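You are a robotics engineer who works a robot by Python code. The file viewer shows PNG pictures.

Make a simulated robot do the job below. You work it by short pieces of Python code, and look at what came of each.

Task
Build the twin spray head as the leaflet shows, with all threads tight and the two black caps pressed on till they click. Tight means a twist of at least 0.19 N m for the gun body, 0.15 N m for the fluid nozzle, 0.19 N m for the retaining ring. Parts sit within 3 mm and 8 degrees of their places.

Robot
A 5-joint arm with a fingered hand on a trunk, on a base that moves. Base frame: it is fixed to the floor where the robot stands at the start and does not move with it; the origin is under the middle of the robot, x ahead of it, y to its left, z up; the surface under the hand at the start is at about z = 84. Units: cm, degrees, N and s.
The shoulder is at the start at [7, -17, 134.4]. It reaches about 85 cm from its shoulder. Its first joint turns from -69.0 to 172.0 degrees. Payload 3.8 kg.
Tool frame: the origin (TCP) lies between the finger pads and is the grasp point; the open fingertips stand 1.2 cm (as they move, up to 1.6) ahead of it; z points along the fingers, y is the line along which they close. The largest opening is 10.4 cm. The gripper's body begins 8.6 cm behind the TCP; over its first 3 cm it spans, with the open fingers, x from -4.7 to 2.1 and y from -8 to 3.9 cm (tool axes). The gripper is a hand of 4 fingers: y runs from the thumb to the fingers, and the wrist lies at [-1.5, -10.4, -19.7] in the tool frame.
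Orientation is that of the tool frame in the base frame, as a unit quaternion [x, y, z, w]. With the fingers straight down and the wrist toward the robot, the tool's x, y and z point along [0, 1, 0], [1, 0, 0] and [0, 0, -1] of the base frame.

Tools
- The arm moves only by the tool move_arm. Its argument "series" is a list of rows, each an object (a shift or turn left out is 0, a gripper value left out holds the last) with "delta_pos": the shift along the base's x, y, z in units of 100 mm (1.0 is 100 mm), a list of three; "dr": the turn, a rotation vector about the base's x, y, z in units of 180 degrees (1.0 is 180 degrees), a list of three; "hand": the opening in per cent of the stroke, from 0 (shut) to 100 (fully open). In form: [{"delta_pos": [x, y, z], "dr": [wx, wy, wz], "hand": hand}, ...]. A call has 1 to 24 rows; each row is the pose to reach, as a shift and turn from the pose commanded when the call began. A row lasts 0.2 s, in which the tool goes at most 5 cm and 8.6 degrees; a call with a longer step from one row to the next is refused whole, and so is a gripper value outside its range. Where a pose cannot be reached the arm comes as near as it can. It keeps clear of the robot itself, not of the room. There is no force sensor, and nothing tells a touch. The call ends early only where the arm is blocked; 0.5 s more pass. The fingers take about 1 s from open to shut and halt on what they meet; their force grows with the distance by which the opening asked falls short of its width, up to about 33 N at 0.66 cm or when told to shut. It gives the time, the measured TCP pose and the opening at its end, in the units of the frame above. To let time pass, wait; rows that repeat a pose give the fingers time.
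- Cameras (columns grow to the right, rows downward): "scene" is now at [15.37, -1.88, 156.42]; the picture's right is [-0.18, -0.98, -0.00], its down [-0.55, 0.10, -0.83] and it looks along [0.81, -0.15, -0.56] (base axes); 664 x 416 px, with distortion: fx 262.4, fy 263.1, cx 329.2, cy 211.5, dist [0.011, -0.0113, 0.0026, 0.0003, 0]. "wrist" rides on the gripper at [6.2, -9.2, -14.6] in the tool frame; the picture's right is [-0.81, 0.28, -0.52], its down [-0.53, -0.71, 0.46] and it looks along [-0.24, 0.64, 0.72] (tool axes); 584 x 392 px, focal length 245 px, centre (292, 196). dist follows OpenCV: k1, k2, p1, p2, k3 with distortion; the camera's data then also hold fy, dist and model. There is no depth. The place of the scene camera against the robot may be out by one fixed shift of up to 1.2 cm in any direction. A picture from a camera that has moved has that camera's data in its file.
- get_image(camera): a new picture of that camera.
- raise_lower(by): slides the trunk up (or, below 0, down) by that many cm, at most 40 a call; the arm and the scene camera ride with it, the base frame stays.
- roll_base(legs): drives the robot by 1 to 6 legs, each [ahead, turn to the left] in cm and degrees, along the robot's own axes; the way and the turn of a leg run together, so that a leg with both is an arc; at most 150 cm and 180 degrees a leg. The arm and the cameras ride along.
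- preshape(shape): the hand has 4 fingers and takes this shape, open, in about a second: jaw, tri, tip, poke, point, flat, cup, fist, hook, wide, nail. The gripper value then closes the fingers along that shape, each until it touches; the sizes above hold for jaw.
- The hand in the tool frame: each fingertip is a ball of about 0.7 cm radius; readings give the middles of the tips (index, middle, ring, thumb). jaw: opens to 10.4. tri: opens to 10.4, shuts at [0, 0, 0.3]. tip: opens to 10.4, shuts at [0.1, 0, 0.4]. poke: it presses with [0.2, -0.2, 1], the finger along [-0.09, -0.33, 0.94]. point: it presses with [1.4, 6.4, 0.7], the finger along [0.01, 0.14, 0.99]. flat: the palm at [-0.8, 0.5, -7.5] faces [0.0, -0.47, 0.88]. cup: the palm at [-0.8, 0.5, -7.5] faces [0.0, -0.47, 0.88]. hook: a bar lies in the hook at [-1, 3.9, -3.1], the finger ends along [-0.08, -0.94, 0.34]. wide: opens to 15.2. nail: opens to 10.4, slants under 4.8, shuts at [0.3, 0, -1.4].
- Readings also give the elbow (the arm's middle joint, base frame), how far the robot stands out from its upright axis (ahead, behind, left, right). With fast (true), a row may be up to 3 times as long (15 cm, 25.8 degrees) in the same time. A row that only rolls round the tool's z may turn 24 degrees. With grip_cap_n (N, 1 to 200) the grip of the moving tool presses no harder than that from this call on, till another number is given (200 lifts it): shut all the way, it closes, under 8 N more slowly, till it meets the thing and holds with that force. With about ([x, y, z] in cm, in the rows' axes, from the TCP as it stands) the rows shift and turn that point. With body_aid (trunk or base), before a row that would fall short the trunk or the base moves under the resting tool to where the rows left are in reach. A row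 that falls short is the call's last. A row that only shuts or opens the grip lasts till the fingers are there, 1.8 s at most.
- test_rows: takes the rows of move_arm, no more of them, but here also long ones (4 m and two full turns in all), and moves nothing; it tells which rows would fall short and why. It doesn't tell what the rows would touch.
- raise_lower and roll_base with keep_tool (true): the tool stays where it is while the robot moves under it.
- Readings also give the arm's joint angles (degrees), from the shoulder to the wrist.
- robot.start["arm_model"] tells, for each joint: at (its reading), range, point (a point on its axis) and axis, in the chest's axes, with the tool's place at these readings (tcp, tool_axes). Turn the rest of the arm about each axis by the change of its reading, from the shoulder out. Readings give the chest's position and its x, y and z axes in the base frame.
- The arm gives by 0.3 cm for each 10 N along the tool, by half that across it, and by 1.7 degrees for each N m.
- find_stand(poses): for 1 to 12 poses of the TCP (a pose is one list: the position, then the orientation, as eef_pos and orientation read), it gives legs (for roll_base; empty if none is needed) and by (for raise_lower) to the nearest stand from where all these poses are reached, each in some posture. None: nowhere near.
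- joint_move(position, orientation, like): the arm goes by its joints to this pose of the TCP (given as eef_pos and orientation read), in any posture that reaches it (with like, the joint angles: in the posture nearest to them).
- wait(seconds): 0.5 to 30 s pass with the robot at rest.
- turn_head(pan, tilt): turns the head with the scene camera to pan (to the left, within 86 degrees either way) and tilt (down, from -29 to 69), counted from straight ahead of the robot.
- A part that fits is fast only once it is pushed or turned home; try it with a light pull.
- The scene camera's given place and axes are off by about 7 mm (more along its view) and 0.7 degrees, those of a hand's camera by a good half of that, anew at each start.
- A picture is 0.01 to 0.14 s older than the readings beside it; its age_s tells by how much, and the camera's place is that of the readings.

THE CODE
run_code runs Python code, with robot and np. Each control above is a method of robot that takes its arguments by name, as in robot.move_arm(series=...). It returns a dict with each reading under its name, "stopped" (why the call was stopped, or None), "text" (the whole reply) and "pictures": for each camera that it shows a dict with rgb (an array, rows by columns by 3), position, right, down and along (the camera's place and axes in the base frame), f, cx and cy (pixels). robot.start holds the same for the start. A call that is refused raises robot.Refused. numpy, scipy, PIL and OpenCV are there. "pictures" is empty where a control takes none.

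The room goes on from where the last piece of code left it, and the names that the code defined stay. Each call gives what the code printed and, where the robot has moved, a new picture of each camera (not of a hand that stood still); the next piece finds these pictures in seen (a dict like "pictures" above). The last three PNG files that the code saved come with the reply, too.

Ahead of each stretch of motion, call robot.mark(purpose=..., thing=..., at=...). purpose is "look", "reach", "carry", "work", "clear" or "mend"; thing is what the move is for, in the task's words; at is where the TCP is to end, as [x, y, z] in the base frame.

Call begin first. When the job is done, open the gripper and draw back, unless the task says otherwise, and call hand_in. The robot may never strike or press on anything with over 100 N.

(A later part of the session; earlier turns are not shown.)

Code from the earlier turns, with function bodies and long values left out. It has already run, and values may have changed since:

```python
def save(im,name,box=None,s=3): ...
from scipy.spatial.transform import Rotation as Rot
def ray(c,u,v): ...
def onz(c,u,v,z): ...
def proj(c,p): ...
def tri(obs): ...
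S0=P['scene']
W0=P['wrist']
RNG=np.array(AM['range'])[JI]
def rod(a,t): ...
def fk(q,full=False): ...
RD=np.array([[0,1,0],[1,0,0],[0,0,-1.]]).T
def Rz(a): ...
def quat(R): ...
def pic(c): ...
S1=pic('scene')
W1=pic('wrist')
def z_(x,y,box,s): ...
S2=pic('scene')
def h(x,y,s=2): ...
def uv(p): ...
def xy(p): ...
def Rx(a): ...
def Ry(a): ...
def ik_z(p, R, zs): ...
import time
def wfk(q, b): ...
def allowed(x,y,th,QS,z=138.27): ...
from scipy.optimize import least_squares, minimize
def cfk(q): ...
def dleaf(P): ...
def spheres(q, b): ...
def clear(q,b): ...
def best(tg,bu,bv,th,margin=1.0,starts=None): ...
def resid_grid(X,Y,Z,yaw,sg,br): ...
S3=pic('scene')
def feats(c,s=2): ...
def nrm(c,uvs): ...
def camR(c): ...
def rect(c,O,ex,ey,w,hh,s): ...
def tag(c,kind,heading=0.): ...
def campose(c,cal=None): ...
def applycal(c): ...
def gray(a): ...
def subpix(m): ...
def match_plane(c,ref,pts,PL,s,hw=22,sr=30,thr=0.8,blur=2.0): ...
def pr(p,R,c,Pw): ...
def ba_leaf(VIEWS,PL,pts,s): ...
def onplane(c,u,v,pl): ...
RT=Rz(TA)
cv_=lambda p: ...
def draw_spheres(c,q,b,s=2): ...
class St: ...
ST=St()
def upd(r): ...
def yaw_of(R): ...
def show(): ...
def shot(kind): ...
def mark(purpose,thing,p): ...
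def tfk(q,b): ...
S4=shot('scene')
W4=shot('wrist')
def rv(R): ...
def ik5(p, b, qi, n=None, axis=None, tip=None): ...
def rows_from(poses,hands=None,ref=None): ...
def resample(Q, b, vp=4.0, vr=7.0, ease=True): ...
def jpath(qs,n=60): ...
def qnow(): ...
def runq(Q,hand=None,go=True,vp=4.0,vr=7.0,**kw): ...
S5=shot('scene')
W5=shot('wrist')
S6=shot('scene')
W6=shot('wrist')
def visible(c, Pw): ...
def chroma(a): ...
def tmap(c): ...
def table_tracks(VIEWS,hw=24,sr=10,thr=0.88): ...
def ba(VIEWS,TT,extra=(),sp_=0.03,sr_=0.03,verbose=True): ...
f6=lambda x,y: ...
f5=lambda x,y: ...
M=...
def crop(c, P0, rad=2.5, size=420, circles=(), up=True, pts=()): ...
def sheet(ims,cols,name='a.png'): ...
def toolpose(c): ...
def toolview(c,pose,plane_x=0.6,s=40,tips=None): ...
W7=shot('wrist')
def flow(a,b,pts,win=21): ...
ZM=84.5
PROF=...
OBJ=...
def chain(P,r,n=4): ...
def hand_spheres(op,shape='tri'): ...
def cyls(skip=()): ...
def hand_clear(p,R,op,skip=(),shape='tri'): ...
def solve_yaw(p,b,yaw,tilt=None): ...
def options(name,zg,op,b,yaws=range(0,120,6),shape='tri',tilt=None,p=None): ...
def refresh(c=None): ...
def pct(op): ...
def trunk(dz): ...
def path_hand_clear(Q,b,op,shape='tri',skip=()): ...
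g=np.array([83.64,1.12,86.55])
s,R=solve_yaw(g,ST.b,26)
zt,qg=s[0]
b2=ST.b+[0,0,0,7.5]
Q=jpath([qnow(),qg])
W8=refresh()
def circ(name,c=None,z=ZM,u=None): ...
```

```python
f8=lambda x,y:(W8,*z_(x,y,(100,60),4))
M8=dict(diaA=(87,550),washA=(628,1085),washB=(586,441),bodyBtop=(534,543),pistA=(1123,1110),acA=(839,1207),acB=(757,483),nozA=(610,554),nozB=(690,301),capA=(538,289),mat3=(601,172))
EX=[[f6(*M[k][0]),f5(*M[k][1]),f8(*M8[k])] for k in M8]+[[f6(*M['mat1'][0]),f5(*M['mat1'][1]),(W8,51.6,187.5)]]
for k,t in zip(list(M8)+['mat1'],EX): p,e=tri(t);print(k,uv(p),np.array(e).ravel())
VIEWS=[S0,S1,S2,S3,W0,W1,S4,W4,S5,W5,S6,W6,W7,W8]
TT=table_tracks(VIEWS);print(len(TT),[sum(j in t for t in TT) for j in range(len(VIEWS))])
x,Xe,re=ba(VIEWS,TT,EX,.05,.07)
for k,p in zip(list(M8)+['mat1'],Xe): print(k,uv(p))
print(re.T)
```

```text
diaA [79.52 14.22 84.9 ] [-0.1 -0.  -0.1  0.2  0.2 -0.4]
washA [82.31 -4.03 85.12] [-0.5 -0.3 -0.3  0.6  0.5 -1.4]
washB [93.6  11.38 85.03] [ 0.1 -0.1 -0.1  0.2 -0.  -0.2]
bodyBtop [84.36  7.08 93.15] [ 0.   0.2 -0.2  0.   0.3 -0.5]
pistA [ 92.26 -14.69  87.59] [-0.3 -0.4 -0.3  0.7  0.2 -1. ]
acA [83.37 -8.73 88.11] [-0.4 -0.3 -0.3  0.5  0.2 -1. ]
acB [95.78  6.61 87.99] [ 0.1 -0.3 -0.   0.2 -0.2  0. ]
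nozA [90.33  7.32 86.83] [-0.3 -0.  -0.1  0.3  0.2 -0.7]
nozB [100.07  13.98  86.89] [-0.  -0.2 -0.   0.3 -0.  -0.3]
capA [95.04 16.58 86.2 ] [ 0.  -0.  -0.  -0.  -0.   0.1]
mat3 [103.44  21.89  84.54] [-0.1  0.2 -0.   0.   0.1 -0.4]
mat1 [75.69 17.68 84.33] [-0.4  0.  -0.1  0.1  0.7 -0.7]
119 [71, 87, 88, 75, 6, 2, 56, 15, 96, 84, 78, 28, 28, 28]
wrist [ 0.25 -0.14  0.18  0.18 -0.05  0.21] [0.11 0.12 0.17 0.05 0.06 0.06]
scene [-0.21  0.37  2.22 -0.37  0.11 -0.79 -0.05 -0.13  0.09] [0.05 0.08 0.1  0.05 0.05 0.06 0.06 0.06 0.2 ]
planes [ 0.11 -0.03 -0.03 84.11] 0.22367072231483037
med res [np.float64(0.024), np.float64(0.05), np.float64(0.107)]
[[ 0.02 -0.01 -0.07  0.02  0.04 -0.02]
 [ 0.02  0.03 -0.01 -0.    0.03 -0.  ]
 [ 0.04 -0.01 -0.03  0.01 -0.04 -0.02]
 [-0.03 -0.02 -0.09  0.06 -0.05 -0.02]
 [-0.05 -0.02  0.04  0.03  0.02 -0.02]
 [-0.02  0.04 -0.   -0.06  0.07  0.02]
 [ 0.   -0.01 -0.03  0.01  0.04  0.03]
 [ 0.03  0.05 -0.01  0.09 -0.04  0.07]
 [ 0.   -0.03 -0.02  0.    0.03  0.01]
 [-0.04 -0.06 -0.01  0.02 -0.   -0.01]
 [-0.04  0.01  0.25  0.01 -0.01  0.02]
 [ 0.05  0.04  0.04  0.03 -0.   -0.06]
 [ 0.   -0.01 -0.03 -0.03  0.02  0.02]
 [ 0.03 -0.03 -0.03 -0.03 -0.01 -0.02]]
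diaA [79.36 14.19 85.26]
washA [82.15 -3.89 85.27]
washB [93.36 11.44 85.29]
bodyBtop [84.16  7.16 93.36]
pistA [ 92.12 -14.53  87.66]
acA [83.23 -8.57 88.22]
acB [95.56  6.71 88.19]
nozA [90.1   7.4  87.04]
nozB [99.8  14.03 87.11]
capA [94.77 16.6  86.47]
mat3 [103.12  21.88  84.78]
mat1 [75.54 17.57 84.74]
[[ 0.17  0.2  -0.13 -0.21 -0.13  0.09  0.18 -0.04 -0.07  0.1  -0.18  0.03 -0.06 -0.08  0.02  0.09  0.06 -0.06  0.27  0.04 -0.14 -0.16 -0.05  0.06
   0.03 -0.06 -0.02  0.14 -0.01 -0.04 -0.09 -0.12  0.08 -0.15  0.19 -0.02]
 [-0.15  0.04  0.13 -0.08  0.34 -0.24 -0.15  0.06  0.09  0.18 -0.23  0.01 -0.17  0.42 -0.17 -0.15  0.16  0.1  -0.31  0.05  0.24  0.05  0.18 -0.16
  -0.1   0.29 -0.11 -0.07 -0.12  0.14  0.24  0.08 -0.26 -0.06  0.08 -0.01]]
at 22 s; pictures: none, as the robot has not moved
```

```python
from scipy.ndimage import map_coordinates, gaussian_filter
def grads(c,sig=0.7):
    k='g%.1f'%sig
    if k not in c:
        a=np.sqrt(c['rgb'].astype(np.float32)+4)*16
        c[k]=(gaussian_filter(a,(sig,sig,0),order=(0,1,0)),gaussian_filter(a,(sig,sig,0),order=(1,0,0)))
    return c[k]
def frame(n):
    n=np.array(n,float)/np.linalg.norm(n);a=np.cross([0,1,0],n);a/=np.linalg.norm(a);return np.array([a,np.cross(n,a),n]).T
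def model_edges(segs,holes,C,Rm,o,N=48,skip=()):
    # segs: (z0,z1,r0,r1) cone pieces; holes: (z,r) circles on top faces. returns local points and tangents that the camera at o sees
    ol=Rm.T@(o-C);t=np.linspace(0,2*np.pi,N,endpoint=False);cs=np.c_[np.cos(t),np.sin(t),0*t];tg=np.c_[-np.sin(t),np.cos(t),0*t];P_=[];T_=[];Wt=[]
    cir=sorted(set([(s[0],s[2]) for s in segs]+[(s[1],s[3]) for s in segs]))
    for i,(z,r) in enumerate(cir+list(holes)):
        if any(abs(z-a)<1e-6 and abs(r-b)<1e-6 for a,b in skip): continue
        P_.append(cs*r+[0,0,z]);T_.append(tg);Wt.append(np.full(N,2*np.pi*r/N))
    az=np.arctan2(ol[1],ol[0]);D=np.hypot(ol[0],ol[1])
    for z0,z1,r0,r1 in segs:
        k=(r1-r0)/(z1-z0);cc=(r0+k*(ol[2]-z0))/D
        if abs(cc)<1:
            for sg in (1,-1):
                a=az+sg*np.arccos(cc);e=np.array([np.cos(a),np.sin(a),0]);m=max(3,int((z1-z0)/.15));s=(np.arange(m)+.5)/m
                P_.append(e*(r0+(r1-r0)*s)[:,None]+np.outer(z0+(z1-z0)*s,[0,0,1]));T_.append(np.tile(e*k+[0,0,1],(m,1)));Wt.append(np.full(m,(z1-z0)/m*D/np.linalg.norm(ol)))
    P_=np.vstack(P_);T_=np.vstack(T_);Wt=np.concatenate(Wt);d=ol-P_;d/=np.linalg.norm(d,axis=1)[:,None]
    Q=P_[:,None]+d[:,None]*np.r_[.06,.12,np.arange(.2,9,.12)][None,:,None];rr=np.hypot(Q[...,0],Q[...,1]);hid=np.zeros(len(P_),bool)
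    for z0,z1,r0,r1 in segs: hid|=((Q[...,2]>z0)&(Q[...,2]<z1-.01)&(rr<r0+(r1-r0)*(Q[...,2]-z0)/(z1-z0)-.015)).any(1)
    return P_[~hid],T_[~hid],Wt[~hid]
def hand_occ(c,Pt,grow=.12):
    if 'st' not in c: return np.zeros(len(Pt),bool)
    st=c['st'];tips=st['tips'];shape='tri' if tips[1,2]>-2 else 'tip'
    p,R=(toolpose(c) if c['kind']=='wrist' else (uv(st['p']),RT.T@st['R']))
    S=hand_spheres((tips[0,1]-tips[3,1])-1.56,shape);S=S[S[:,2]>-9.5];X=p+S[:,:3]@R.T;o=uv(c['position'])
    d=Pt-o;L=np.linalg.norm(d,axis=1);d/=L[:,None];t=d@(X-o).T;d2=((X-o)**2).sum(1)[None]-t**2
    return ((d2<(S[:,3]+grow)**2)&(t<L[:,None]+.3)).any(1)
def edge_score(c,Pt,Tt,Wt,sig=.7):
    u=np.atleast_2d(proj(c,Pt@RT.T));u2=np.atleast_2d(proj(c,(Pt+.01*Tt)@RT.T));t=u2-u;t/=np.linalg.norm(t,axis=1)[:,None]+1e-12
    gx,gy=grads(c,sig);x0,y0=np.maximum(u.min(0).astype(int)-6,0);x1,y1=u.max(0).astype(int)+7;s=0
    if x0>=gx.shape[1]-2 or y0>=gx.shape[0]-2 or x1<2 or y1<2: return 0.
    co=[u[:,1]-y0,u[:,0]-x0]
    for k in range(3): s=s+(map_coordinates(gx[y0:y1,x0:x1,k],co,order=3,mode='nearest')*t[:,1]-map_coordinates(gy[y0:y1,x0:x1,k],co,order=3,mode='nearest')*t[:,0])**2
    return (Wt*np.log1p(np.sqrt(s)/12)).sum()/Wt.sum()
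def fit(views,build,x0,step,sigs=(1.4,.7),occ=True):
    # build(x)->(segs,holes,C,axis)
    x=np.array(x0,float);step=np.array(step,float)*np.ones(len(x))
    for sig in sigs:
        segs,holes,C,n=build(x)[:4];keep=[]
        def edges(x,c):
            b=build(x);Rm=frame(b[3]);P_,T_,Wt=model_edges(b[0],b[1],np.array(b[2]),Rm,uv(c['position']),skip=b[4] if len(b)>4 else ());return b[2]+P_@Rm.T,T_@Rm.T,Wt,P_,T_
        E=[]
        for c in views:
            Pt,Tt,Wt,Pl,Tl=edges(x,c);m=~hand_occ(c,Pt) if occ else np.ones(len(Pt),bool);E.append((Pl[m],Tl[m],Wt[m]))
        def f(y):
            b=build(y);Rm=frame(b[3]);s=0
            for c,(Pl,Tl,Wt) in zip(views,E):
                if b[0]!=segs or b[1]!=holes:
                    Pt,Tt,Wt,_,_=edges(y,c);m=~hand_occ(c,Pt) if occ else np.ones(len(Pt),bool);Pt,Tt,Wt=Pt[m],Tt[m],Wt[m]
                else: Pt=b[2]+Pl@Rm.T;Tt=Tl@Rm.T
                if len(Pt)>5: s+=edge_score(c,Pt,Tt,Wt,sig)*(1 if c['kind']=='wrist' else .6)
            return -s
        o=minimize(f,x,method='Nelder-Mead',options=dict(initial_simplex=np.vstack([x,x+np.diag(step*sig)]),xatol=2e-3,fatol=1e-4,maxfev=150*len(x)));x=o.x
    return x,-o.fun/len(views)
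def show_fit(c,b,rad=3,size=450,occ=True):
    Rm=frame(b[3]);P_,T_,Wt=model_edges(b[0],b[1],np.array(b[2]),Rm,uv(c['position']),skip=b[4] if len(b)>4 else ());Pt=b[2]+P_@Rm.T
    if occ: Pt=Pt[~hand_occ(c,Pt)]
    zc=(min(s[0] for s in b[0])+max(s[1] for s in b[0]))/2
    return crop(c,b[2]+Rm[:,2]*zc,rad,size,[(p,0) for p in Pt])
UPV=np.array([0,0,1.])
bs=lambda x:([(0,x[3],x[4],x[4])],[(x[3],x[4]-.22)],np.array(x[:3]),UPV)
t=time.time();x,s=fit([W5,W6,W7,W8],bs,[83.5,.9,84.8,2.1,1.36],.1);print(x,s,time.time()-t)
sheet([show_fit(c,bs(x),2.5) for c in (W5,W6,W7,W8)],4,'c1.png')
```

```text
[83.42  0.79 84.53  2.54  1.19] 1.1748572038725849 2.600480556488037
at 22 s; pictures: c1.png
```

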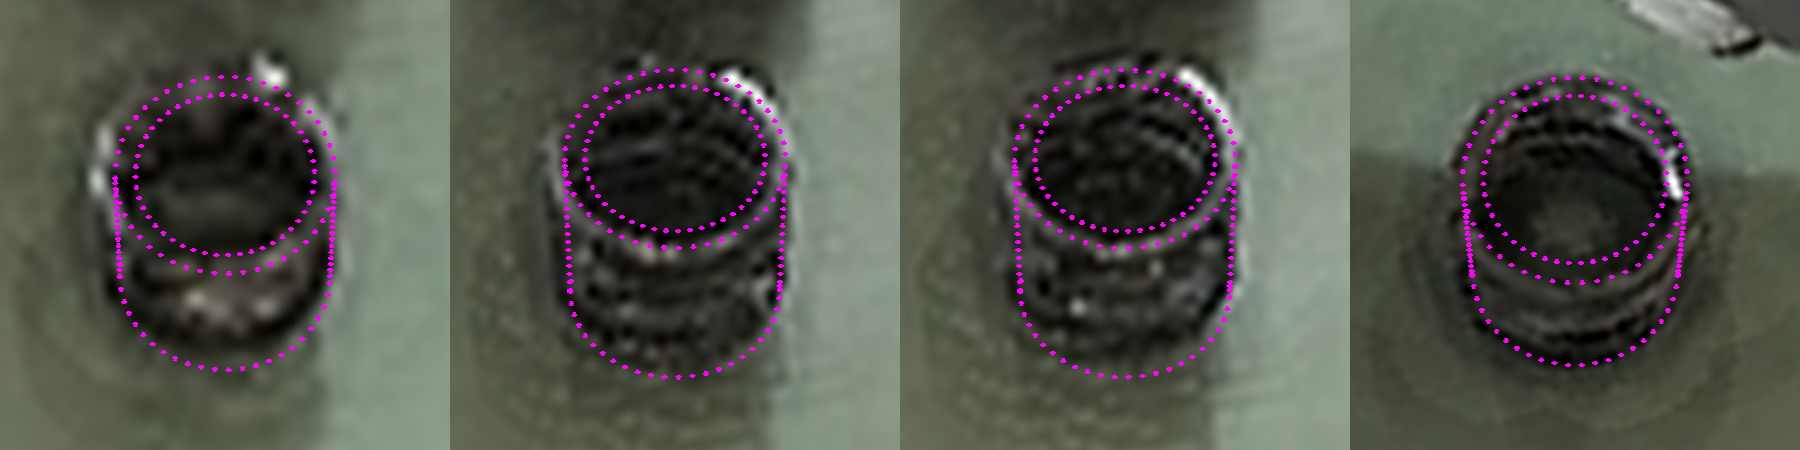

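```python
V4=[W5,W6,W7,W8]
B=dict(
 dia=(lambda x:([(0,x[3],x[4],x[4])],[(x[3],x[5])],np.array(x[:3]),UPV),[.45,1.68,.68]),
 wash=(lambda x:([(0,x[3],x[4],x[4])],[(x[3],x[5])],np.array(x[:3]),UPV),[.3,1.15,.68]),
 ring=(lambda x:([(0,x[3],x[4],x[4])],[(x[3],x[5])],np.array(x[:3]),UPV),[2.3,2.3,1.52]),
 cap=(lambda x:([(0,x[3],x[4],x[4]),(x[3],x[5],x[4],x[6])],[],np.array(x[:3]),UPV),[1.4,1.05,1.7,.85]),
 piston=(lambda x:([(0,x[3],x[4],x[4]),(x[3],x[5],x[6],x[6])],[(x[5],x[7])],np.array(x[:3]),UPV),[1.1,1.42,2.8,.7,.25]),
 noz=(lambda x:([(0,x[3],x[4],x[4]),(x[3],x[5],x[4]-.1,x[6])],[(x[5],x[7])],np.array(x[:3]),UPV),[1.2,1.05,2.2,.45,.25]),
 ac=(lambda x:([(0,x[3],x[4],x[4]),(x[3],x[5],x[6],x[6])],[(x[5],x[7])],np.array(x[:3]),UPV),[.3,1.65,3.3,1.42,.5]),
 body=(lambda x:([(0,x[3],x[4],x[4]),(x[3],x[5],x[6],x[6]),(x[5],x[7],x[8],x[8])],[(x[7],x[9])],np.array(x[:3]),UPV),[4.8,2.3,6.6,1.9,8.6,.62,.28]))
ims=[];FIT={}
for k,u in dict(diaA=(79.4,14.2),washA=(82.15,-3.9),ringR=(92.55,-7.2),capA=(94.77,16.6),pistA=(92.15,-14.55),nozA=(90.1,7.4),acA=(83.25,-8.6),bodyB=(84.16,7.1)).items():
    f,d=B[OBJ[k][0]];vs=V4 if k not in('ringR',) else V4[:3]
    x,s=fit(vs,f,[*u,84.85]+d,.08);print(k,x,round(s,2));FIT[k]=x
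    ims+=[show_fit(c,f(x),5 if k=='bodyB' else 2.7,400) for c in (W7,W8)]
sheet(ims,4,'c1.png')
```

```text
diaA [79.35 14.09 84.91  0.59  1.65  0.7 ] 1.9
washA [82.18 -3.89 85.22  0.12  1.07  0.67] 1.81
ringR [92.38 -7.33 84.9   2.4   2.2   1.49] 1.65
capA [94.74 16.48 84.98  1.09  1.09  1.82  0.91] 1.77
pistA [ 92.15 -14.51  86.1    0.05   1.42   1.65   0.69   0.25] 1.67
nozA [90.16  7.46 84.63  1.38  0.94  2.32  0.22  0.25] 1.64
acA [83.22 -8.62 84.87  0.13  1.7   3.38  1.37  0.49] 0.98
bodyB [84.12  7.12 84.9   4.69  2.17  6.42  1.76  8.49  0.58  0.28] 1.44
at 22 s; pictures: c1.png
```

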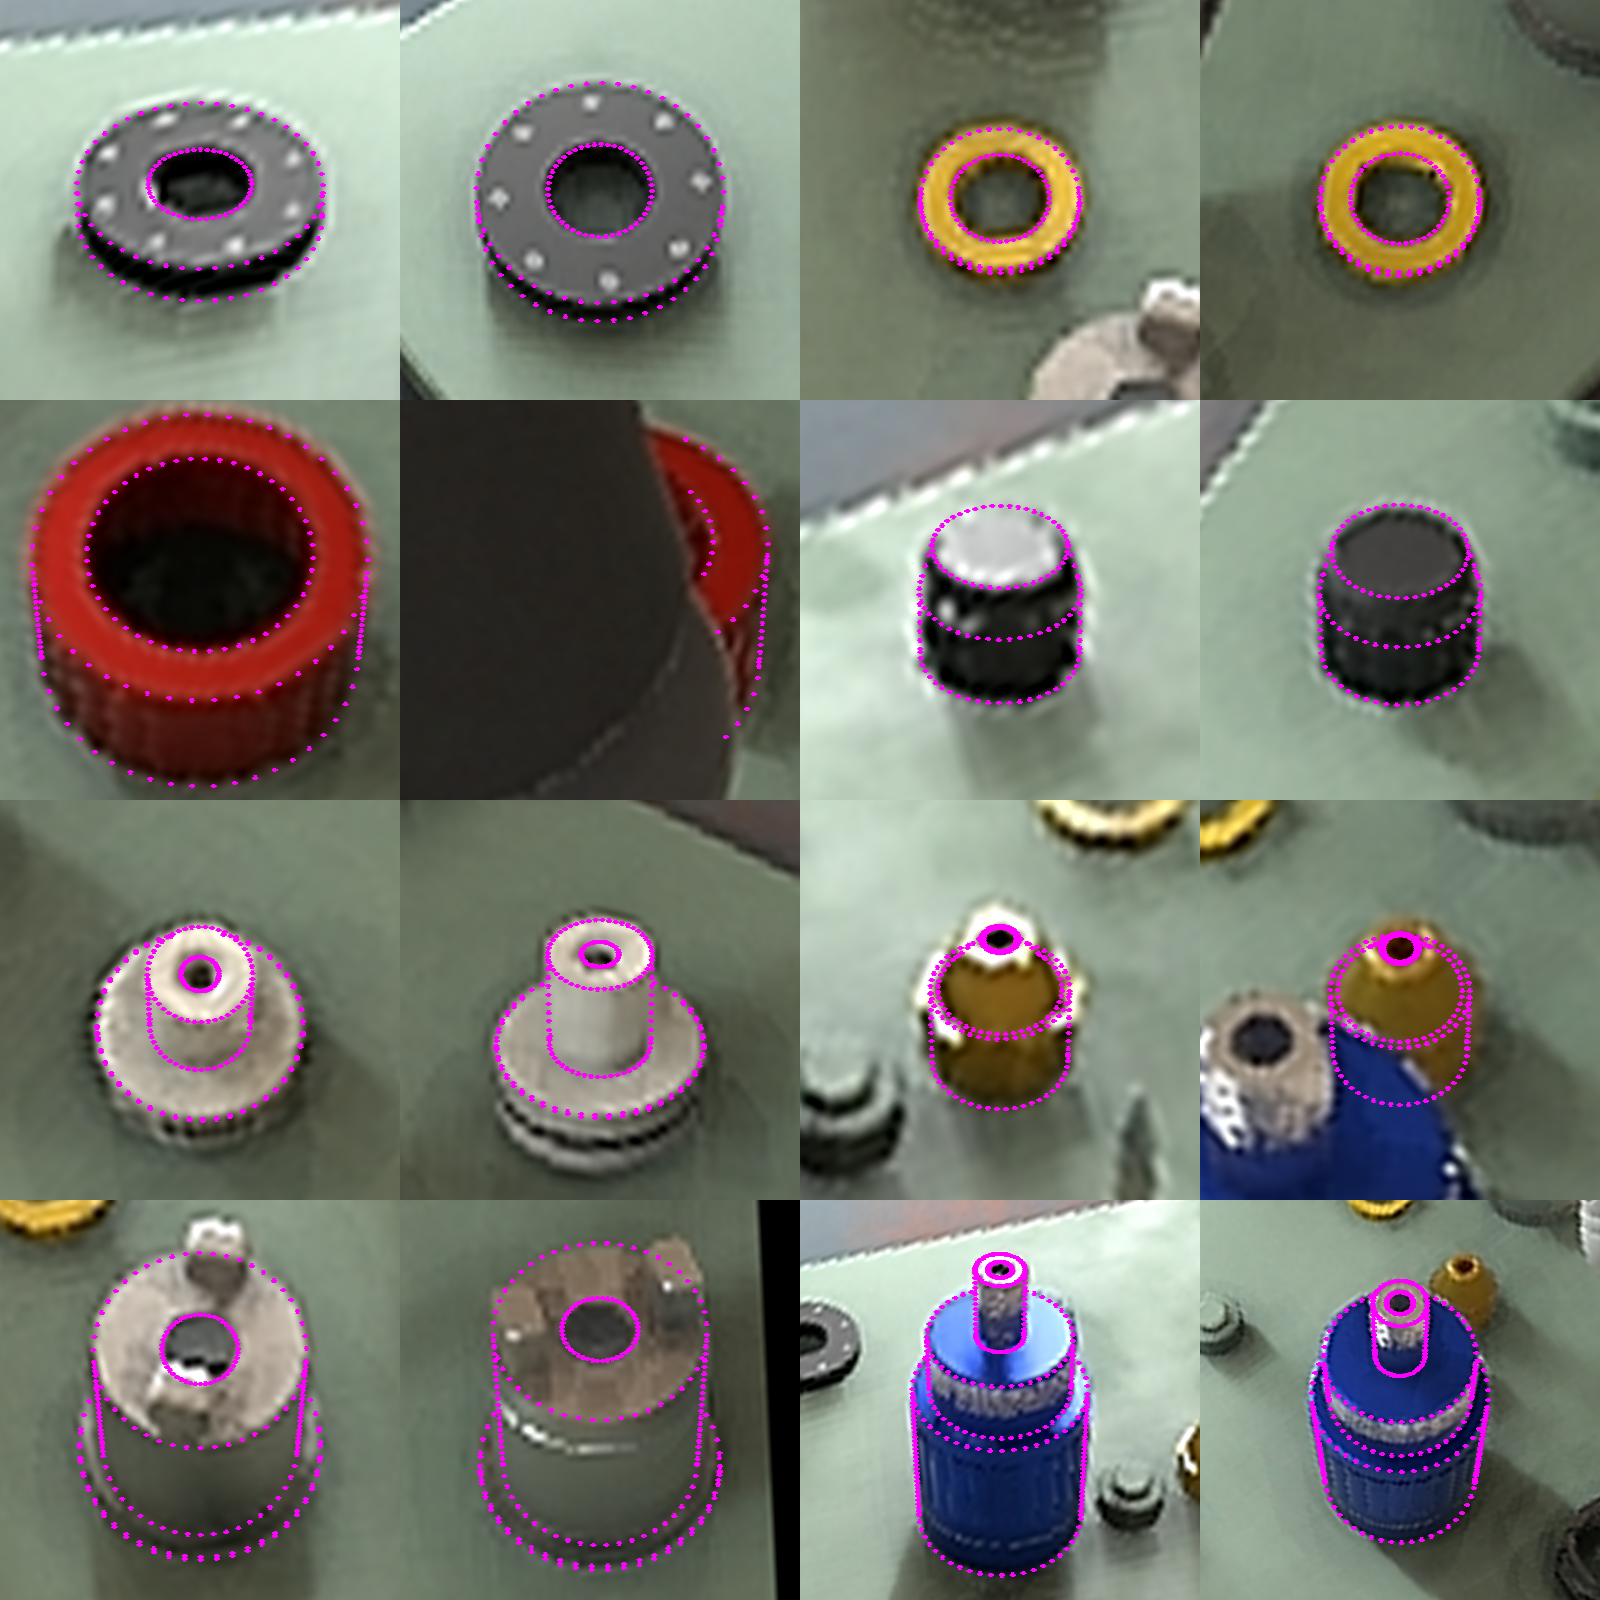

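```python
ZM=84.9
MOD=dict(dia=([(0,.56,1.65,1.65)],[(.56,.7)]),wash=([(0,.4,1.12,1.12)],[(.4,.67)]),ring=([(0,2.4,2.24,2.24)],[(2.4,1.49)]),cap=([(0,1.2,1.08,1.08),(1.2,1.9,1.06,.91)],[]),
 piston=([(0,1.22,1.42,1.42),(1.22,2.85,.69,.69)],[(2.85,.25)]),noz=([(0,1.1,1.03,1.03),(1.1,2.1,.92,.45)],[(2.1,.24)]),ac=([(0,.25,1.68,1.68),(.25,3.35,1.39,1.39)],[(3.35,.49)]),
 body=([(0,4.7,2.19,2.19),(4.7,6.42,1.77,1.77),(6.42,8.5,.59,.59)],[(8.5,.28)]),spring=([(0,2.1,1.34,1.34)],[]),
 needle=([(0,1.0,.72,.72),(1.0,1.75,.18,.18),(1.75,2.9,.56,.56),(2.9,3.3,.56,.2),(3.3,7.3,.18,.18)],[]))
def bm(t,z=None,n=UPV):
    if z is None: return lambda x:(*MOD[t],np.array(x[:3]),n)
    return lambda x:(*MOD[t],np.array([x[0],x[1],z]),n)
ims=[]
init=dict(sprA=(83.4,.8),sprB=(99.2,-2.2),pistA=(92.15,-14.5),pistB=(101.0,-16.8),ndlA=(88.8,-.7),ndlB=(102.5,1.2),bodyB=(84.12,7.12),bodyR=(85.5,-17.9),diaA=(79.35,14.1),diaB=(93.15,0),washA=(82.18,-3.9),washB=(93.36,11.44),nozA=(90.1,7.4),nozB=(99.8,14.03),acA=(83.22,-8.62),acB=(95.56,6.7),ringR=(92.4,-7.3),ringB=(101.9,-10.9),capA=(94.75,16.5),capB=(104.6,-2.8))
for k,u in init.items():
    t=OBJ[k][0];vs=[W5,W6,W7]+([W8] if k in('sprA','pistA','bodyB','diaA','washA','washB','nozB','acA','capA') else [])
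    x,s=fit(vs,bm(t,ZM),u,.1);print(k,x,round(s,2));OBJ[k]=(t,x[0],x[1])
    ims.append(show_fit(vs[-1],bm(t,ZM)(x),5 if t in('body','needle') else 2.7,340))
sheet(ims,5,'c1.png')
PROF={t:[(a,b,max(c,d)) for a,b,c,d in m[0]] for t,m in MOD.items()};PROF.update(peg=[(0,.45,.9),(.45,.8,.5)],holder=[(0,1.0,.72)]);PROF['ac']=PROF['ac']+[(3.35,4.1,1.3)]
for i,(x,y) in enumerate([(523,347),(468,170),(850,152),(912,316)]):
    p=uv(onz(*f5(x,y),ZM+.75));OBJ['peg%d'%i]=('peg',p[0],p[1])
```

```text
sprA [83.34  0.98] 1.03
sprB [99.17 -2.3 ] 1.26
pistA [ 92.16 -14.51] 1.46
pistB [100.93 -16.71] 1.52
ndlA [88.73 -0.73] 1.32
ndlB [102.61   1.44] 1.15
bodyB [84.12  7.12] 1.44
bodyR [ 85.59 -17.91] 1.49
diaA [79.35 14.11] 1.9
diaB [93.09  0.06] 1.55
washA [82.19 -3.89] 1.68
washB [93.36 11.47] 1.68
nozA [90.07  7.35] 1.59
nozB [99.9  14.01] 1.47
acA [83.22 -8.62] 0.95
acB [95.53  6.68] 1.13
ringR [92.4  -7.32] 1.64
ringB [101.96 -10.72] 1.53
capA [94.73 16.48] 1.7
capB [104.62  -2.81] 1.37
at 22 s; pictures: c1.png
```

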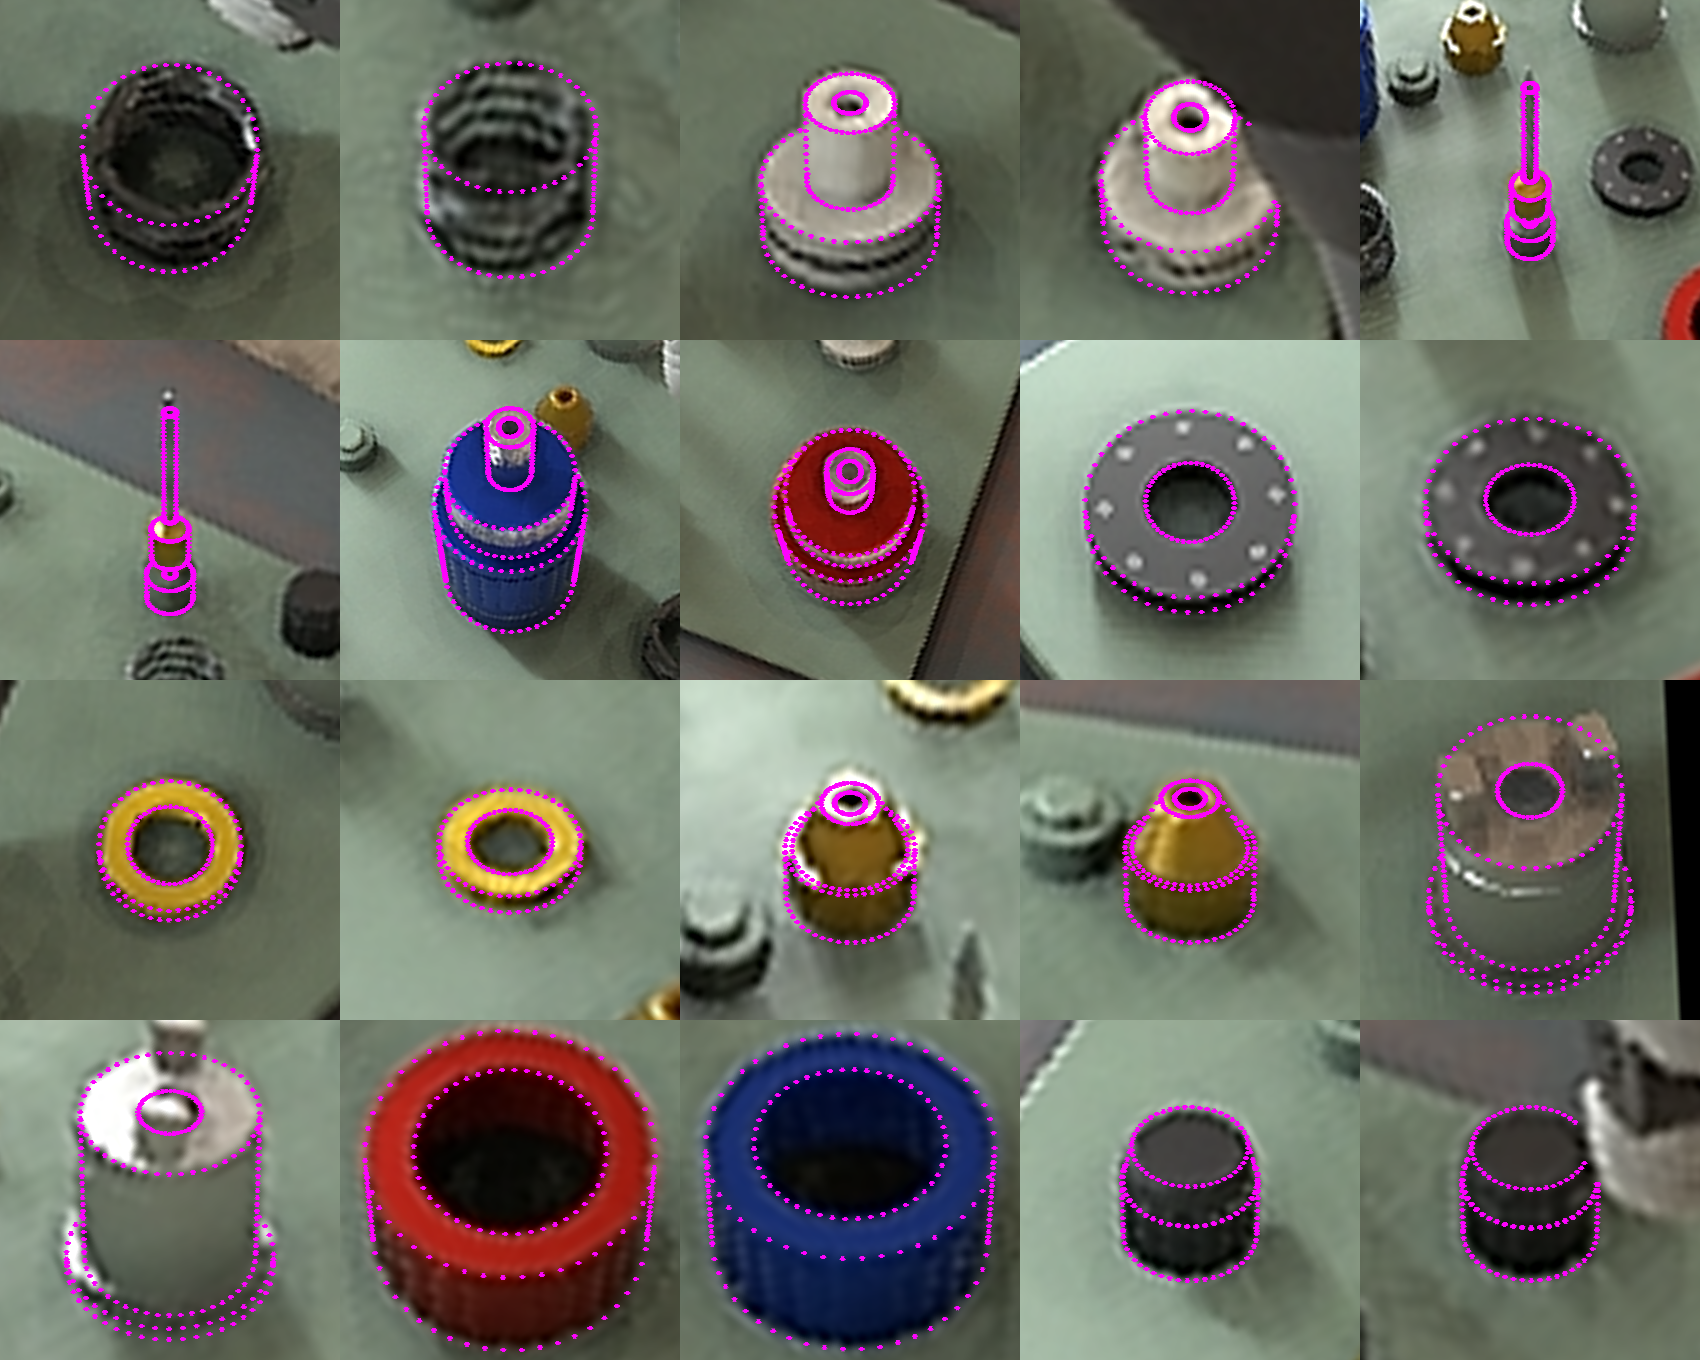

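```python
def ikw(p,R,b,qi,wz=1.,wyaw=1.,wt=1.,tip=np.zeros(3)):
    def f(q):
        P_,R_=tfk(q,b);e=np.degrees(rv(R_@R.T));return np.r_[(P_+R_@tip-p)*[10,10,10*wz],e[:2]*2*wt,e[2]*2*wyaw]
    return least_squares(f,qi,bounds=(RNG[:,0]-3,RNG[:,1]+3)).x
def est(c=None):
    # best guess of the tool pose at rest: the reading and the camera's data together
    c=c or shot('wrist');p,R=toolpose(c)
    if 'dp' not in c: p=(p+ST.p)/2;R=Rot.from_matrix([R,ST.R]).mean().as_matrix()
    ST.pe,ST.Re=p,R;return c
def nudge(dp,dR=np.eye(3),n=2,wz=0.,wyaw=1.,tip=np.zeros(3),hand=None,**kw):
    # small relative move that stays on what the five joints can reach; returns the shift really asked for
    q0_=qnow();p0_,R0_=tfk(q0_,ST.b);F=[];q=q0_
    for i in range(1,n+1):
        s=i/n;q=ikw(p0_+R0_@tip+np.array(dp)*s,Rot.from_rotvec(rv(dR)*s).as_matrix()@R0_,ST.b,q,wz,wyaw,tip=tip);F.append(tfk(q,ST.b))
    upd(robot.move_arm(series=rows_from(F,hand,(p0_,R0_)),**kw))
    if ST.r['stopped']: print('STOPPED',ST.r['stopped'])
    return F[-1][0]+F[-1][1]@tip-p0_-R0_@tip,F[-1][1]@R0_.T
def upright(R): return Rz(yaw_of(R))@RD@R.T
def grip(hand,cap=None,rows=1):
    kw={} if cap is None else dict(grip_cap_n=cap)
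    upd(robot.move_arm(series=[dict(hand=float(hand))]*rows,**kw))
    if ST.r['stopped']: print('STOPPED',ST.r['stopped'])
est(W8);g=np.array([*OBJ['sprA'][1:3],86.85]);print(ST.pe,hand_clear(g,ST.Re,3.7,['sprA']))
d,_=nudge([g[0]-ST.pe[0],g[1]-ST.pe[1],0]);print(d);show()
trunk(g[2]-(ST.pe[2]+d[2]));show();W9=est();print(ST.pe)
sheet([show_fit(W9,bm('spring',ZM)(OBJ['sprA'][1:3]),3.5,700)],1,'c1.png')
```

```text
[83.8   1.25 95.78] (np.float64(0.4233045807381586), 'ndlA')
[-0.47 -0.27 -0.37]
t 22.5 p [83.28  1.09 95.34] yaw 25.8 z-axis [0.19 0.17] q [-57.9  91.9  81.7 -10.4 118.6] b [ 12.73   5.17  57.93 140.32] op 3.71 stop None
t 24.1 p [83.33  1.08 86.9 ] yaw 25.8 z-axis [0.19 0.17] q [-57.9  91.8  81.8 -10.5 118.5] b [ 12.64   5.13  57.93 131.83] op 3.71 stop None
[83.37  1.05 86.94]
at 24 s; pictures: scene, wrist, c1.png
```

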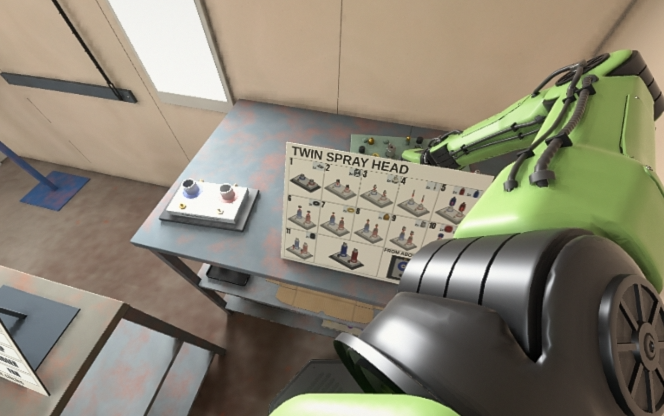

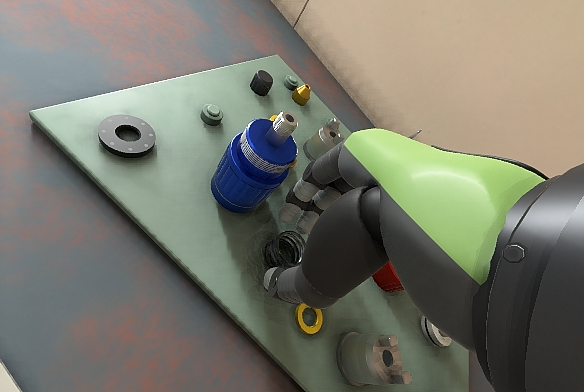

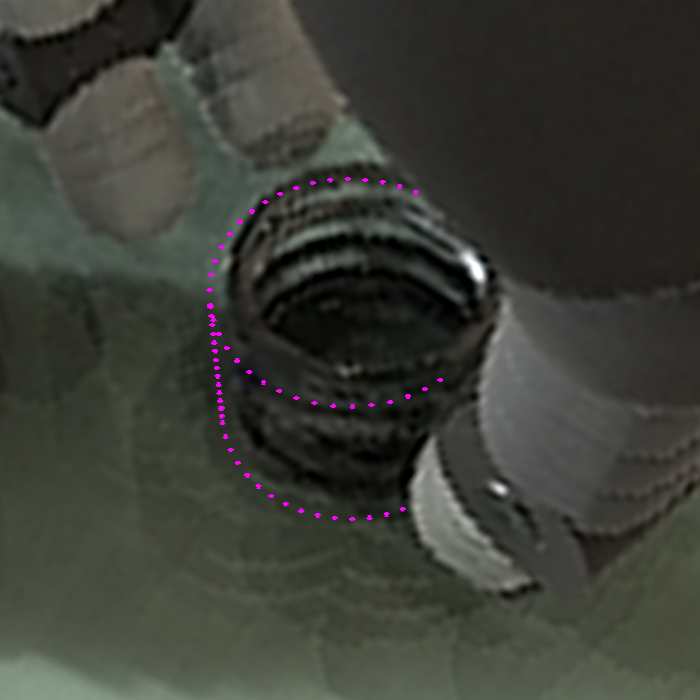

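```python
grip(0,cap=6);show();print(ST.tips)
W10=est()
def centre3(tips):
    A=tips[[0,1,3],:2];M_=2*(A[1:]-A[0]);c=np.linalg.solve(M_,(A[1:]**2).sum(1)-(A[0]**2).sum());return c,np.linalg.norm(A[0]-c)
print(centre3(ST.tips))
sheet([show_fit(W10,bm('spring',ZM)(OBJ['sprA'][1:3]),3.5,700)],1,'c1.png')
```

```text
t 25.2 p [83.34  1.08 86.87] yaw 25.8 z-axis [0.19 0.17] q [-57.9  91.8  81.9 -10.5 118.5] b [ 12.68   5.13  57.93 131.82] op 2.32 stop None
[[ 0.89  1.42  0.38]
 [-0.89  1.9   0.43]
 [-2.52 -0.73 -5.46]
 [-0.01 -2.18  0.27]]
(array([-0.49, -0.15]), np.float64(2.087265644947039))
at 25 s; pictures: scene, wrist, c1.png
```

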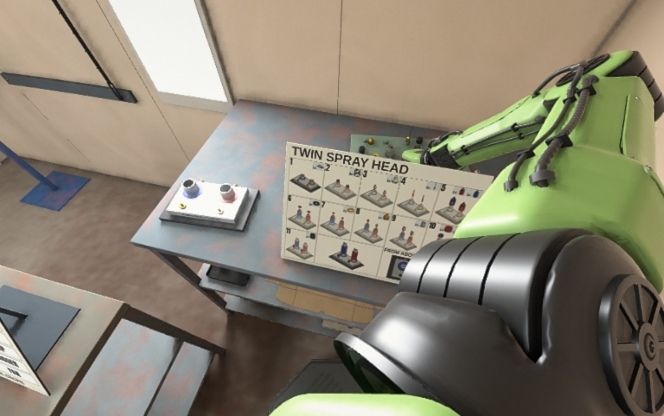

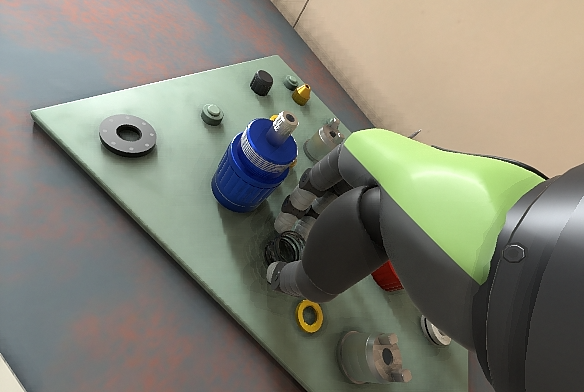

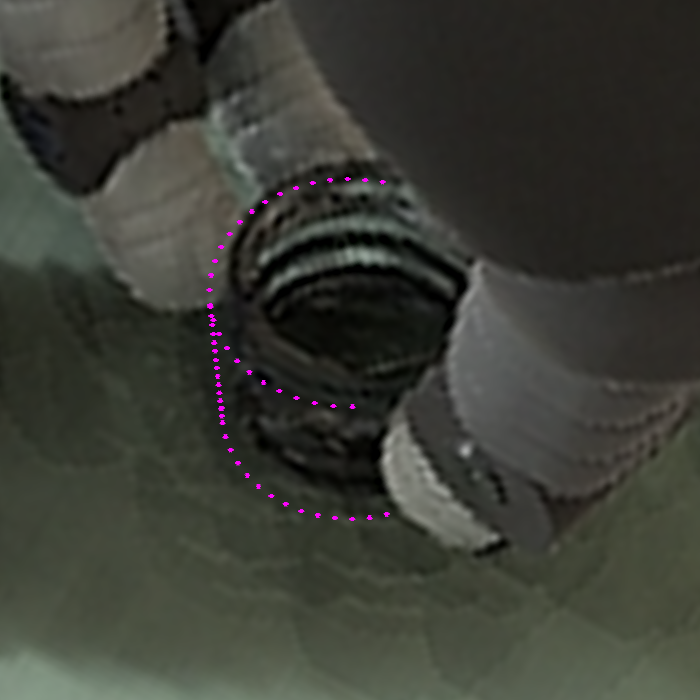

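```python
for c in (W9,W10):
    x,s=fit([c],lambda x:(MOD['spring'][0],[(2.1,1.1)],np.array([x[0],x[1],ZM]),UPV),[83.45,.8],.1);p,R=toolpose(c);print(x,s,R.T@(np.r_[x,ZM+2.1]-p))
def tipview(c,idx,rad=1.6,size=420,r=.7):
    p,R=toolpose(c);P0=p+R@c['st']['tips'][idx];d=P0-uv(c['position'])
    return crop(c,P0,rad,size,[(P0,r,d/np.linalg.norm(d))])
sheet([tipview(c,i) for i in (0,1,3) for c in (W7,W5,W9,W10)],4,'c1.png')
```

```text
[83.53  0.8 ] 1.072292905289614 [-0.25  0.01 -0.01]
[83.55  0.79] 1.1244126851783294 [-0.26  0.01 -0.04]
at 25 s; pictures: c1.png
```

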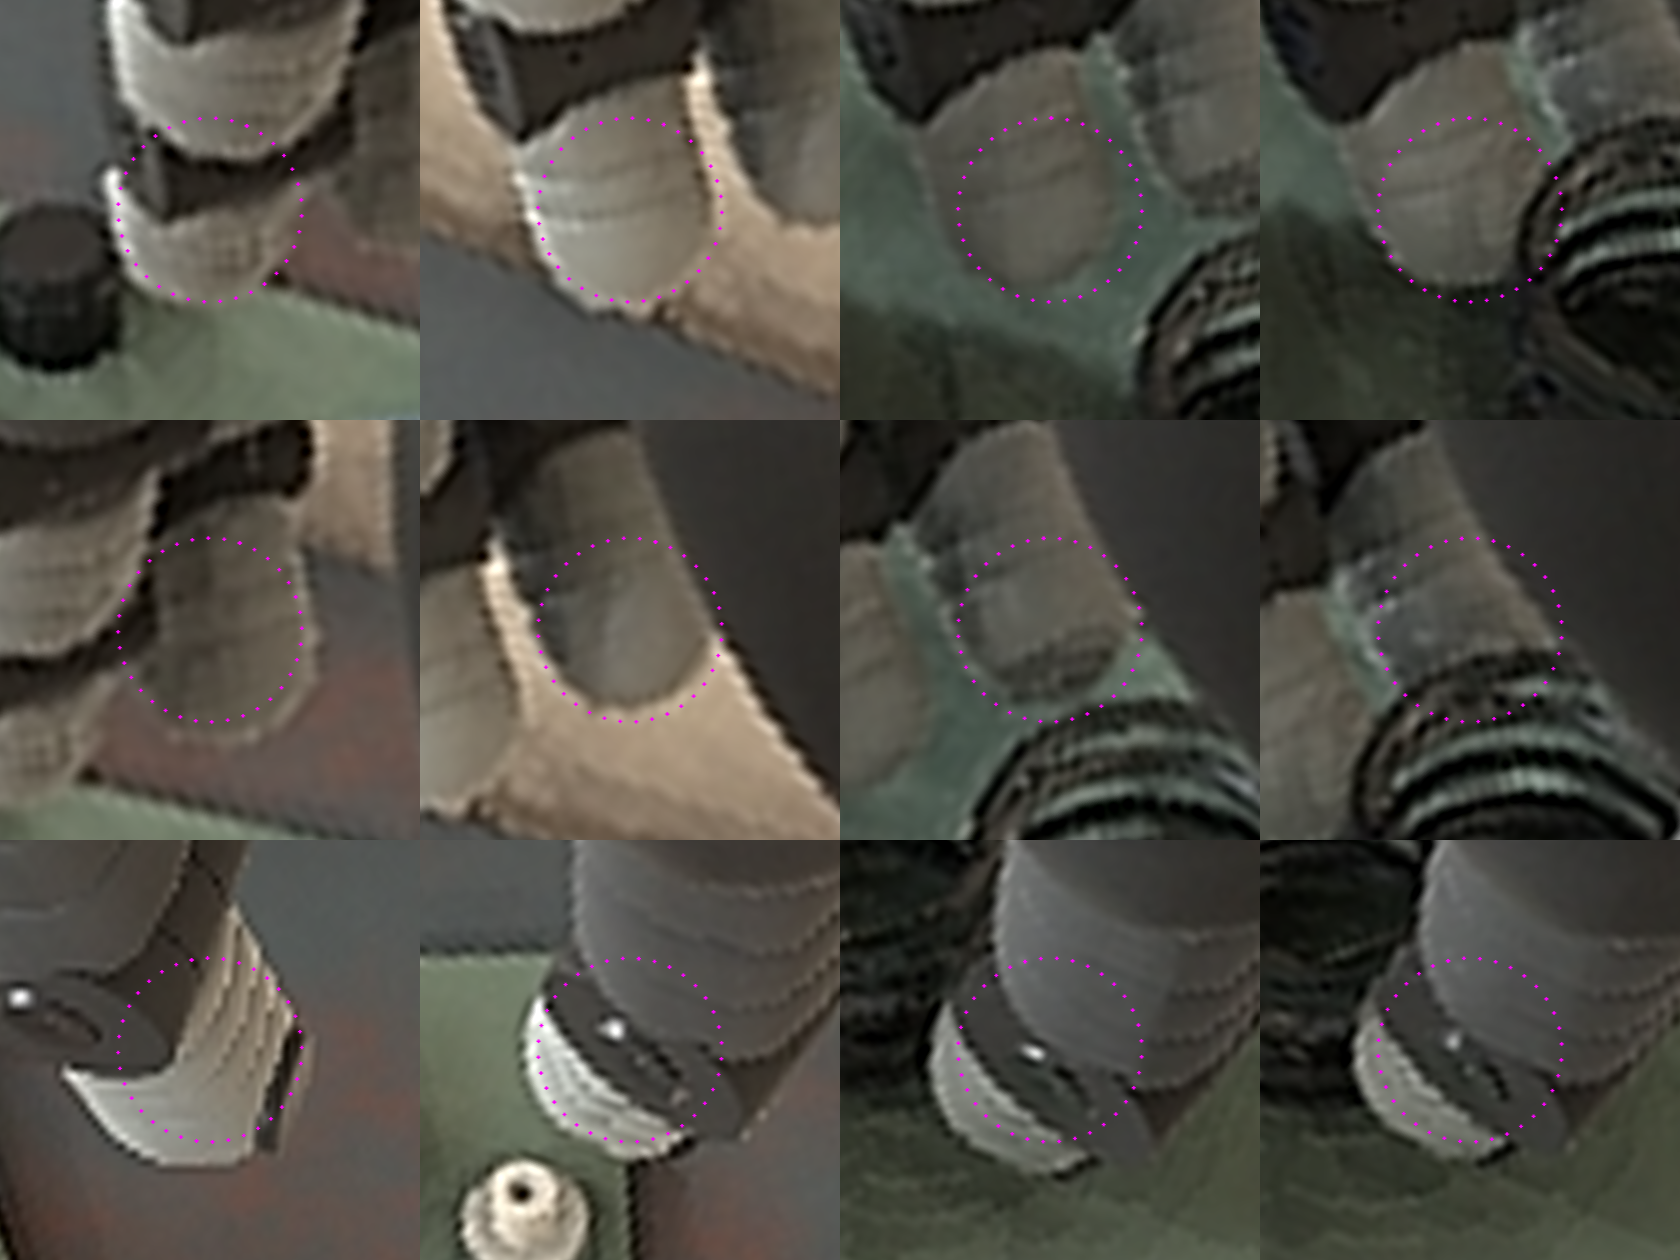

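```python
mark('carry','spring',ST.p+[0,0,16])
trunk(16);show();print(ST.tips);W11=est()
OBJ.pop('sprA')
print(tri([(S1,*z_(385,522,(130,215),6)),(W4,232.3,133.2),(S3,*z_(818,226,(360,90),7))]))
print(tri([(S1,*z_(565,547,(130,215),6)),(W4,241.5,175.5),(S3,*z_(913,414,(360,90),7))]))
CUP=dict(R=np.array([63.7,51.3,90.8]),B=np.array([62.7,62.7,90.8]))
for th in (58,75,90,105):
    for k in 'RB':
        print('heading',th,k);options(None,0,3,(12.7,5.1,th),yaws=range(40,170,12),p=CUP[k]+[0,0,1.5])
```

```text
t 27.6 p [ 83.45   0.99 102.89] yaw 25.8 z-axis [0.19 0.17] q [-57.9  91.8  81.8 -10.5 118.6] b [ 12.74   5.14  57.93 147.85] op 2.11 stop None
[[ 0.75  1.42  0.43]
 [-0.87  1.81  0.3 ]
 [-2.48 -0.56 -6.31]
 [ 0.   -1.92  0.34]]
(array([81.67, 33.54, 90.92]), [array([-0.3,  0.1]), array([0.1, 0.1]), array([0.2, 0.1])])
(array([78.6 , 23.15, 90.52]), [array([-0.1, -0. ]), array([ 0.2, -0.4]), array([-0.1,  0.4])])
heading 58 R
heading 58 B
heading 75 R
64 hand 36.8 diaA [(127.0, [-63, 146, 93, -15, 155], 6.0)]
76 hand 36.4 diaA [(120.5, [-52, 141, 95, -4, 140], 4.5)]
88 hand 36.1 diaA [(115.5, [-45, 138, 92, 10, 128], 3.2)]
100 hand 35.8 diaA [(109.7, [-39, 137, 87, 25, 119], 2.2)]
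heading 75 B
heading 90 R
64 hand 36.8 diaA [(133.0, [-65, 120, 93, -21, 142], 6.0)]
76 hand 36.4 diaA [(130.9, [-57, 113, 92, -11, 125], 4.5)]
88 hand 36.1 diaA [(129.7, [-53, 110, 89, 0, 111], 3.9)]
100 hand 35.8 diaA [(128.3, [-51, 109, 85, 11, 101], 3.8)]
112 hand 35.7 diaA [(126.6, [-50, 109, 80, 24, 92], 4.3)]
124 hand 35.7 diaA [(124.3, [-50, 111, 75, 36, 85], 4.9)]
136 hand 35.9 diaA [(121.4, [-50, 114, 69, 49, 78], 5.4)]
148 hand 36.2 diaA [(85.8, [-34, 133, 29, 105, 91], -2.3), (117.9, [-50, 118, 63, 62, 71], 5.2)]
160 hand 36.7 diaA [(91.4, [-38, 131, 34, 105, 78], -1.1), (113.7, [-50, 122, 56, 76, 64], 4.6)]
heading 90 B
76 hand 46.8 diaA [(124.3, [-62, 133, 76, 2, 144], 13.2)]
88 hand 46.7 diaA [(119.4, [-54, 129, 75, 14, 131], 10.9)]
100 hand 46.5 diaA [(114.4, [-49, 128, 70, 28, 121], 8.8)]
112 hand 46.4 diaA [(88.6, [-40, 139, 36, 74, 123], 2.5), (106.8, [-44, 130, 61, 46, 114], 5.7)]
heading 105 R
64 hand 36.8 diaA [(138.9, [-61, 91, 87, -20, 125], 5.8)]
76 hand 36.4 diaA [(139.3, [-55, 85, 82, -9, 108], 4.5)]
88 hand 36.1 diaA [(139.1, [-53, 83, 78, 2, 97], 4.0)]
100 hand 35.8 diaA [(138.1, [-53, 84, 73, 14, 88], 4.2)]
112 hand 35.7 diaA [(136.6, [-53, 86, 68, 26, 81], 4.8)]
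124 hand 35.7 diaA [(134.6, [-55, 89, 64, 37, 74], 5.9)]
136 hand 35.9 diaA [(132.2, [-56, 93, 59, 49, 67], 6.5)]
148 hand 36.2 diaA [(129.6, [-58, 96, 55, 60, 60], 7.5)]
160 hand 36.7 diaA [(127.0, [-61, 100, 50, 70, 53], 8.2)]
heading 105 B
76 hand 46.8 diaA [(131.6, [-62, 108, 74, -2, 133], 13.6)]
88 hand 46.7 diaA [(129.9, [-57, 104, 71, 9, 118], 12.1)]
100 hand 46.5 diaA [(128.0, [-54, 103, 66, 21, 107], 11.2)]
112 hand 46.4 diaA [(125.4, [-52, 104, 61, 34, 98], 10.5)]
124 hand 46.5 diaA [(121.9, [-51, 106, 54, 48, 91], 9.4)]
136 hand 46.7 diaA [(93.1, [-45, 122, 12, 100, 98], 4.6), (116.7, [-51, 109, 45, 64, 85], 8.0)]
at 28 s; pictures: scene, wrist
```

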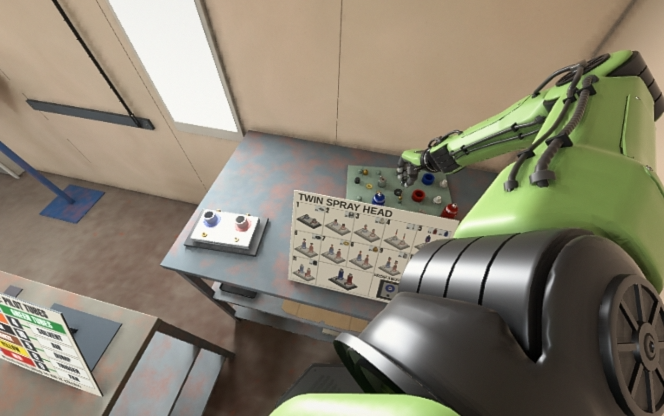

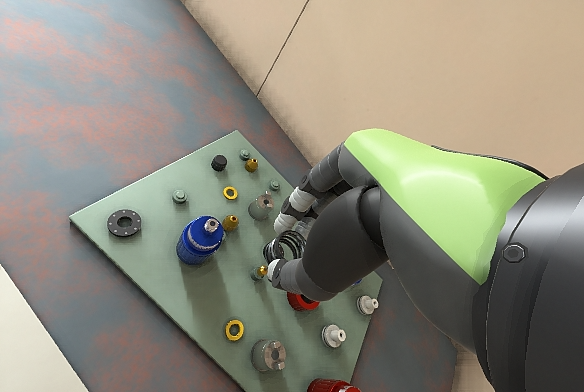

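```python
def turn_ok(q,b,th):
    return min(clear(q,(b[0],b[1],a,b[3])).min() for a in np.linspace(b[2],th,30))
print(turn_ok(ST.q,ST.b,101),tfk(ST.q,(*ST.b[:2],101,ST.b[3]))[0])
mark('carry','spring',CUP['R']+[0,0,2])
upd(robot.roll_base(legs=[[0,101-ST.b[2]]]));show();print(ST.tips)
upd(robot.turn_head(pan=-52,tilt=50))
W12=est();S12=shot('scene');save(W12,'c1.png',(120,120,400,392),4);save(S12,'c2.png',(230,120,450,300),5)
```

```text
3.561416733832454 [ 67.26  50.41 102.91]
t 30.2 p [ 67.74  49.62 102.79] yaw 68.1 z-axis [-0.    0.11] q [-57.9  91.9  81.9 -10.5 118.6] b [ 12.71   5.18 100.17 147.84] op 2.18 stop None
[[ 0.75  1.42  0.43]
 [-0.89  1.83  0.38]
 [-2.52 -0.4  -6.5 ]
 [-0.13 -1.94  0.14]]
at 31 s; pictures: scene, wrist, c1.png, c2.png
```

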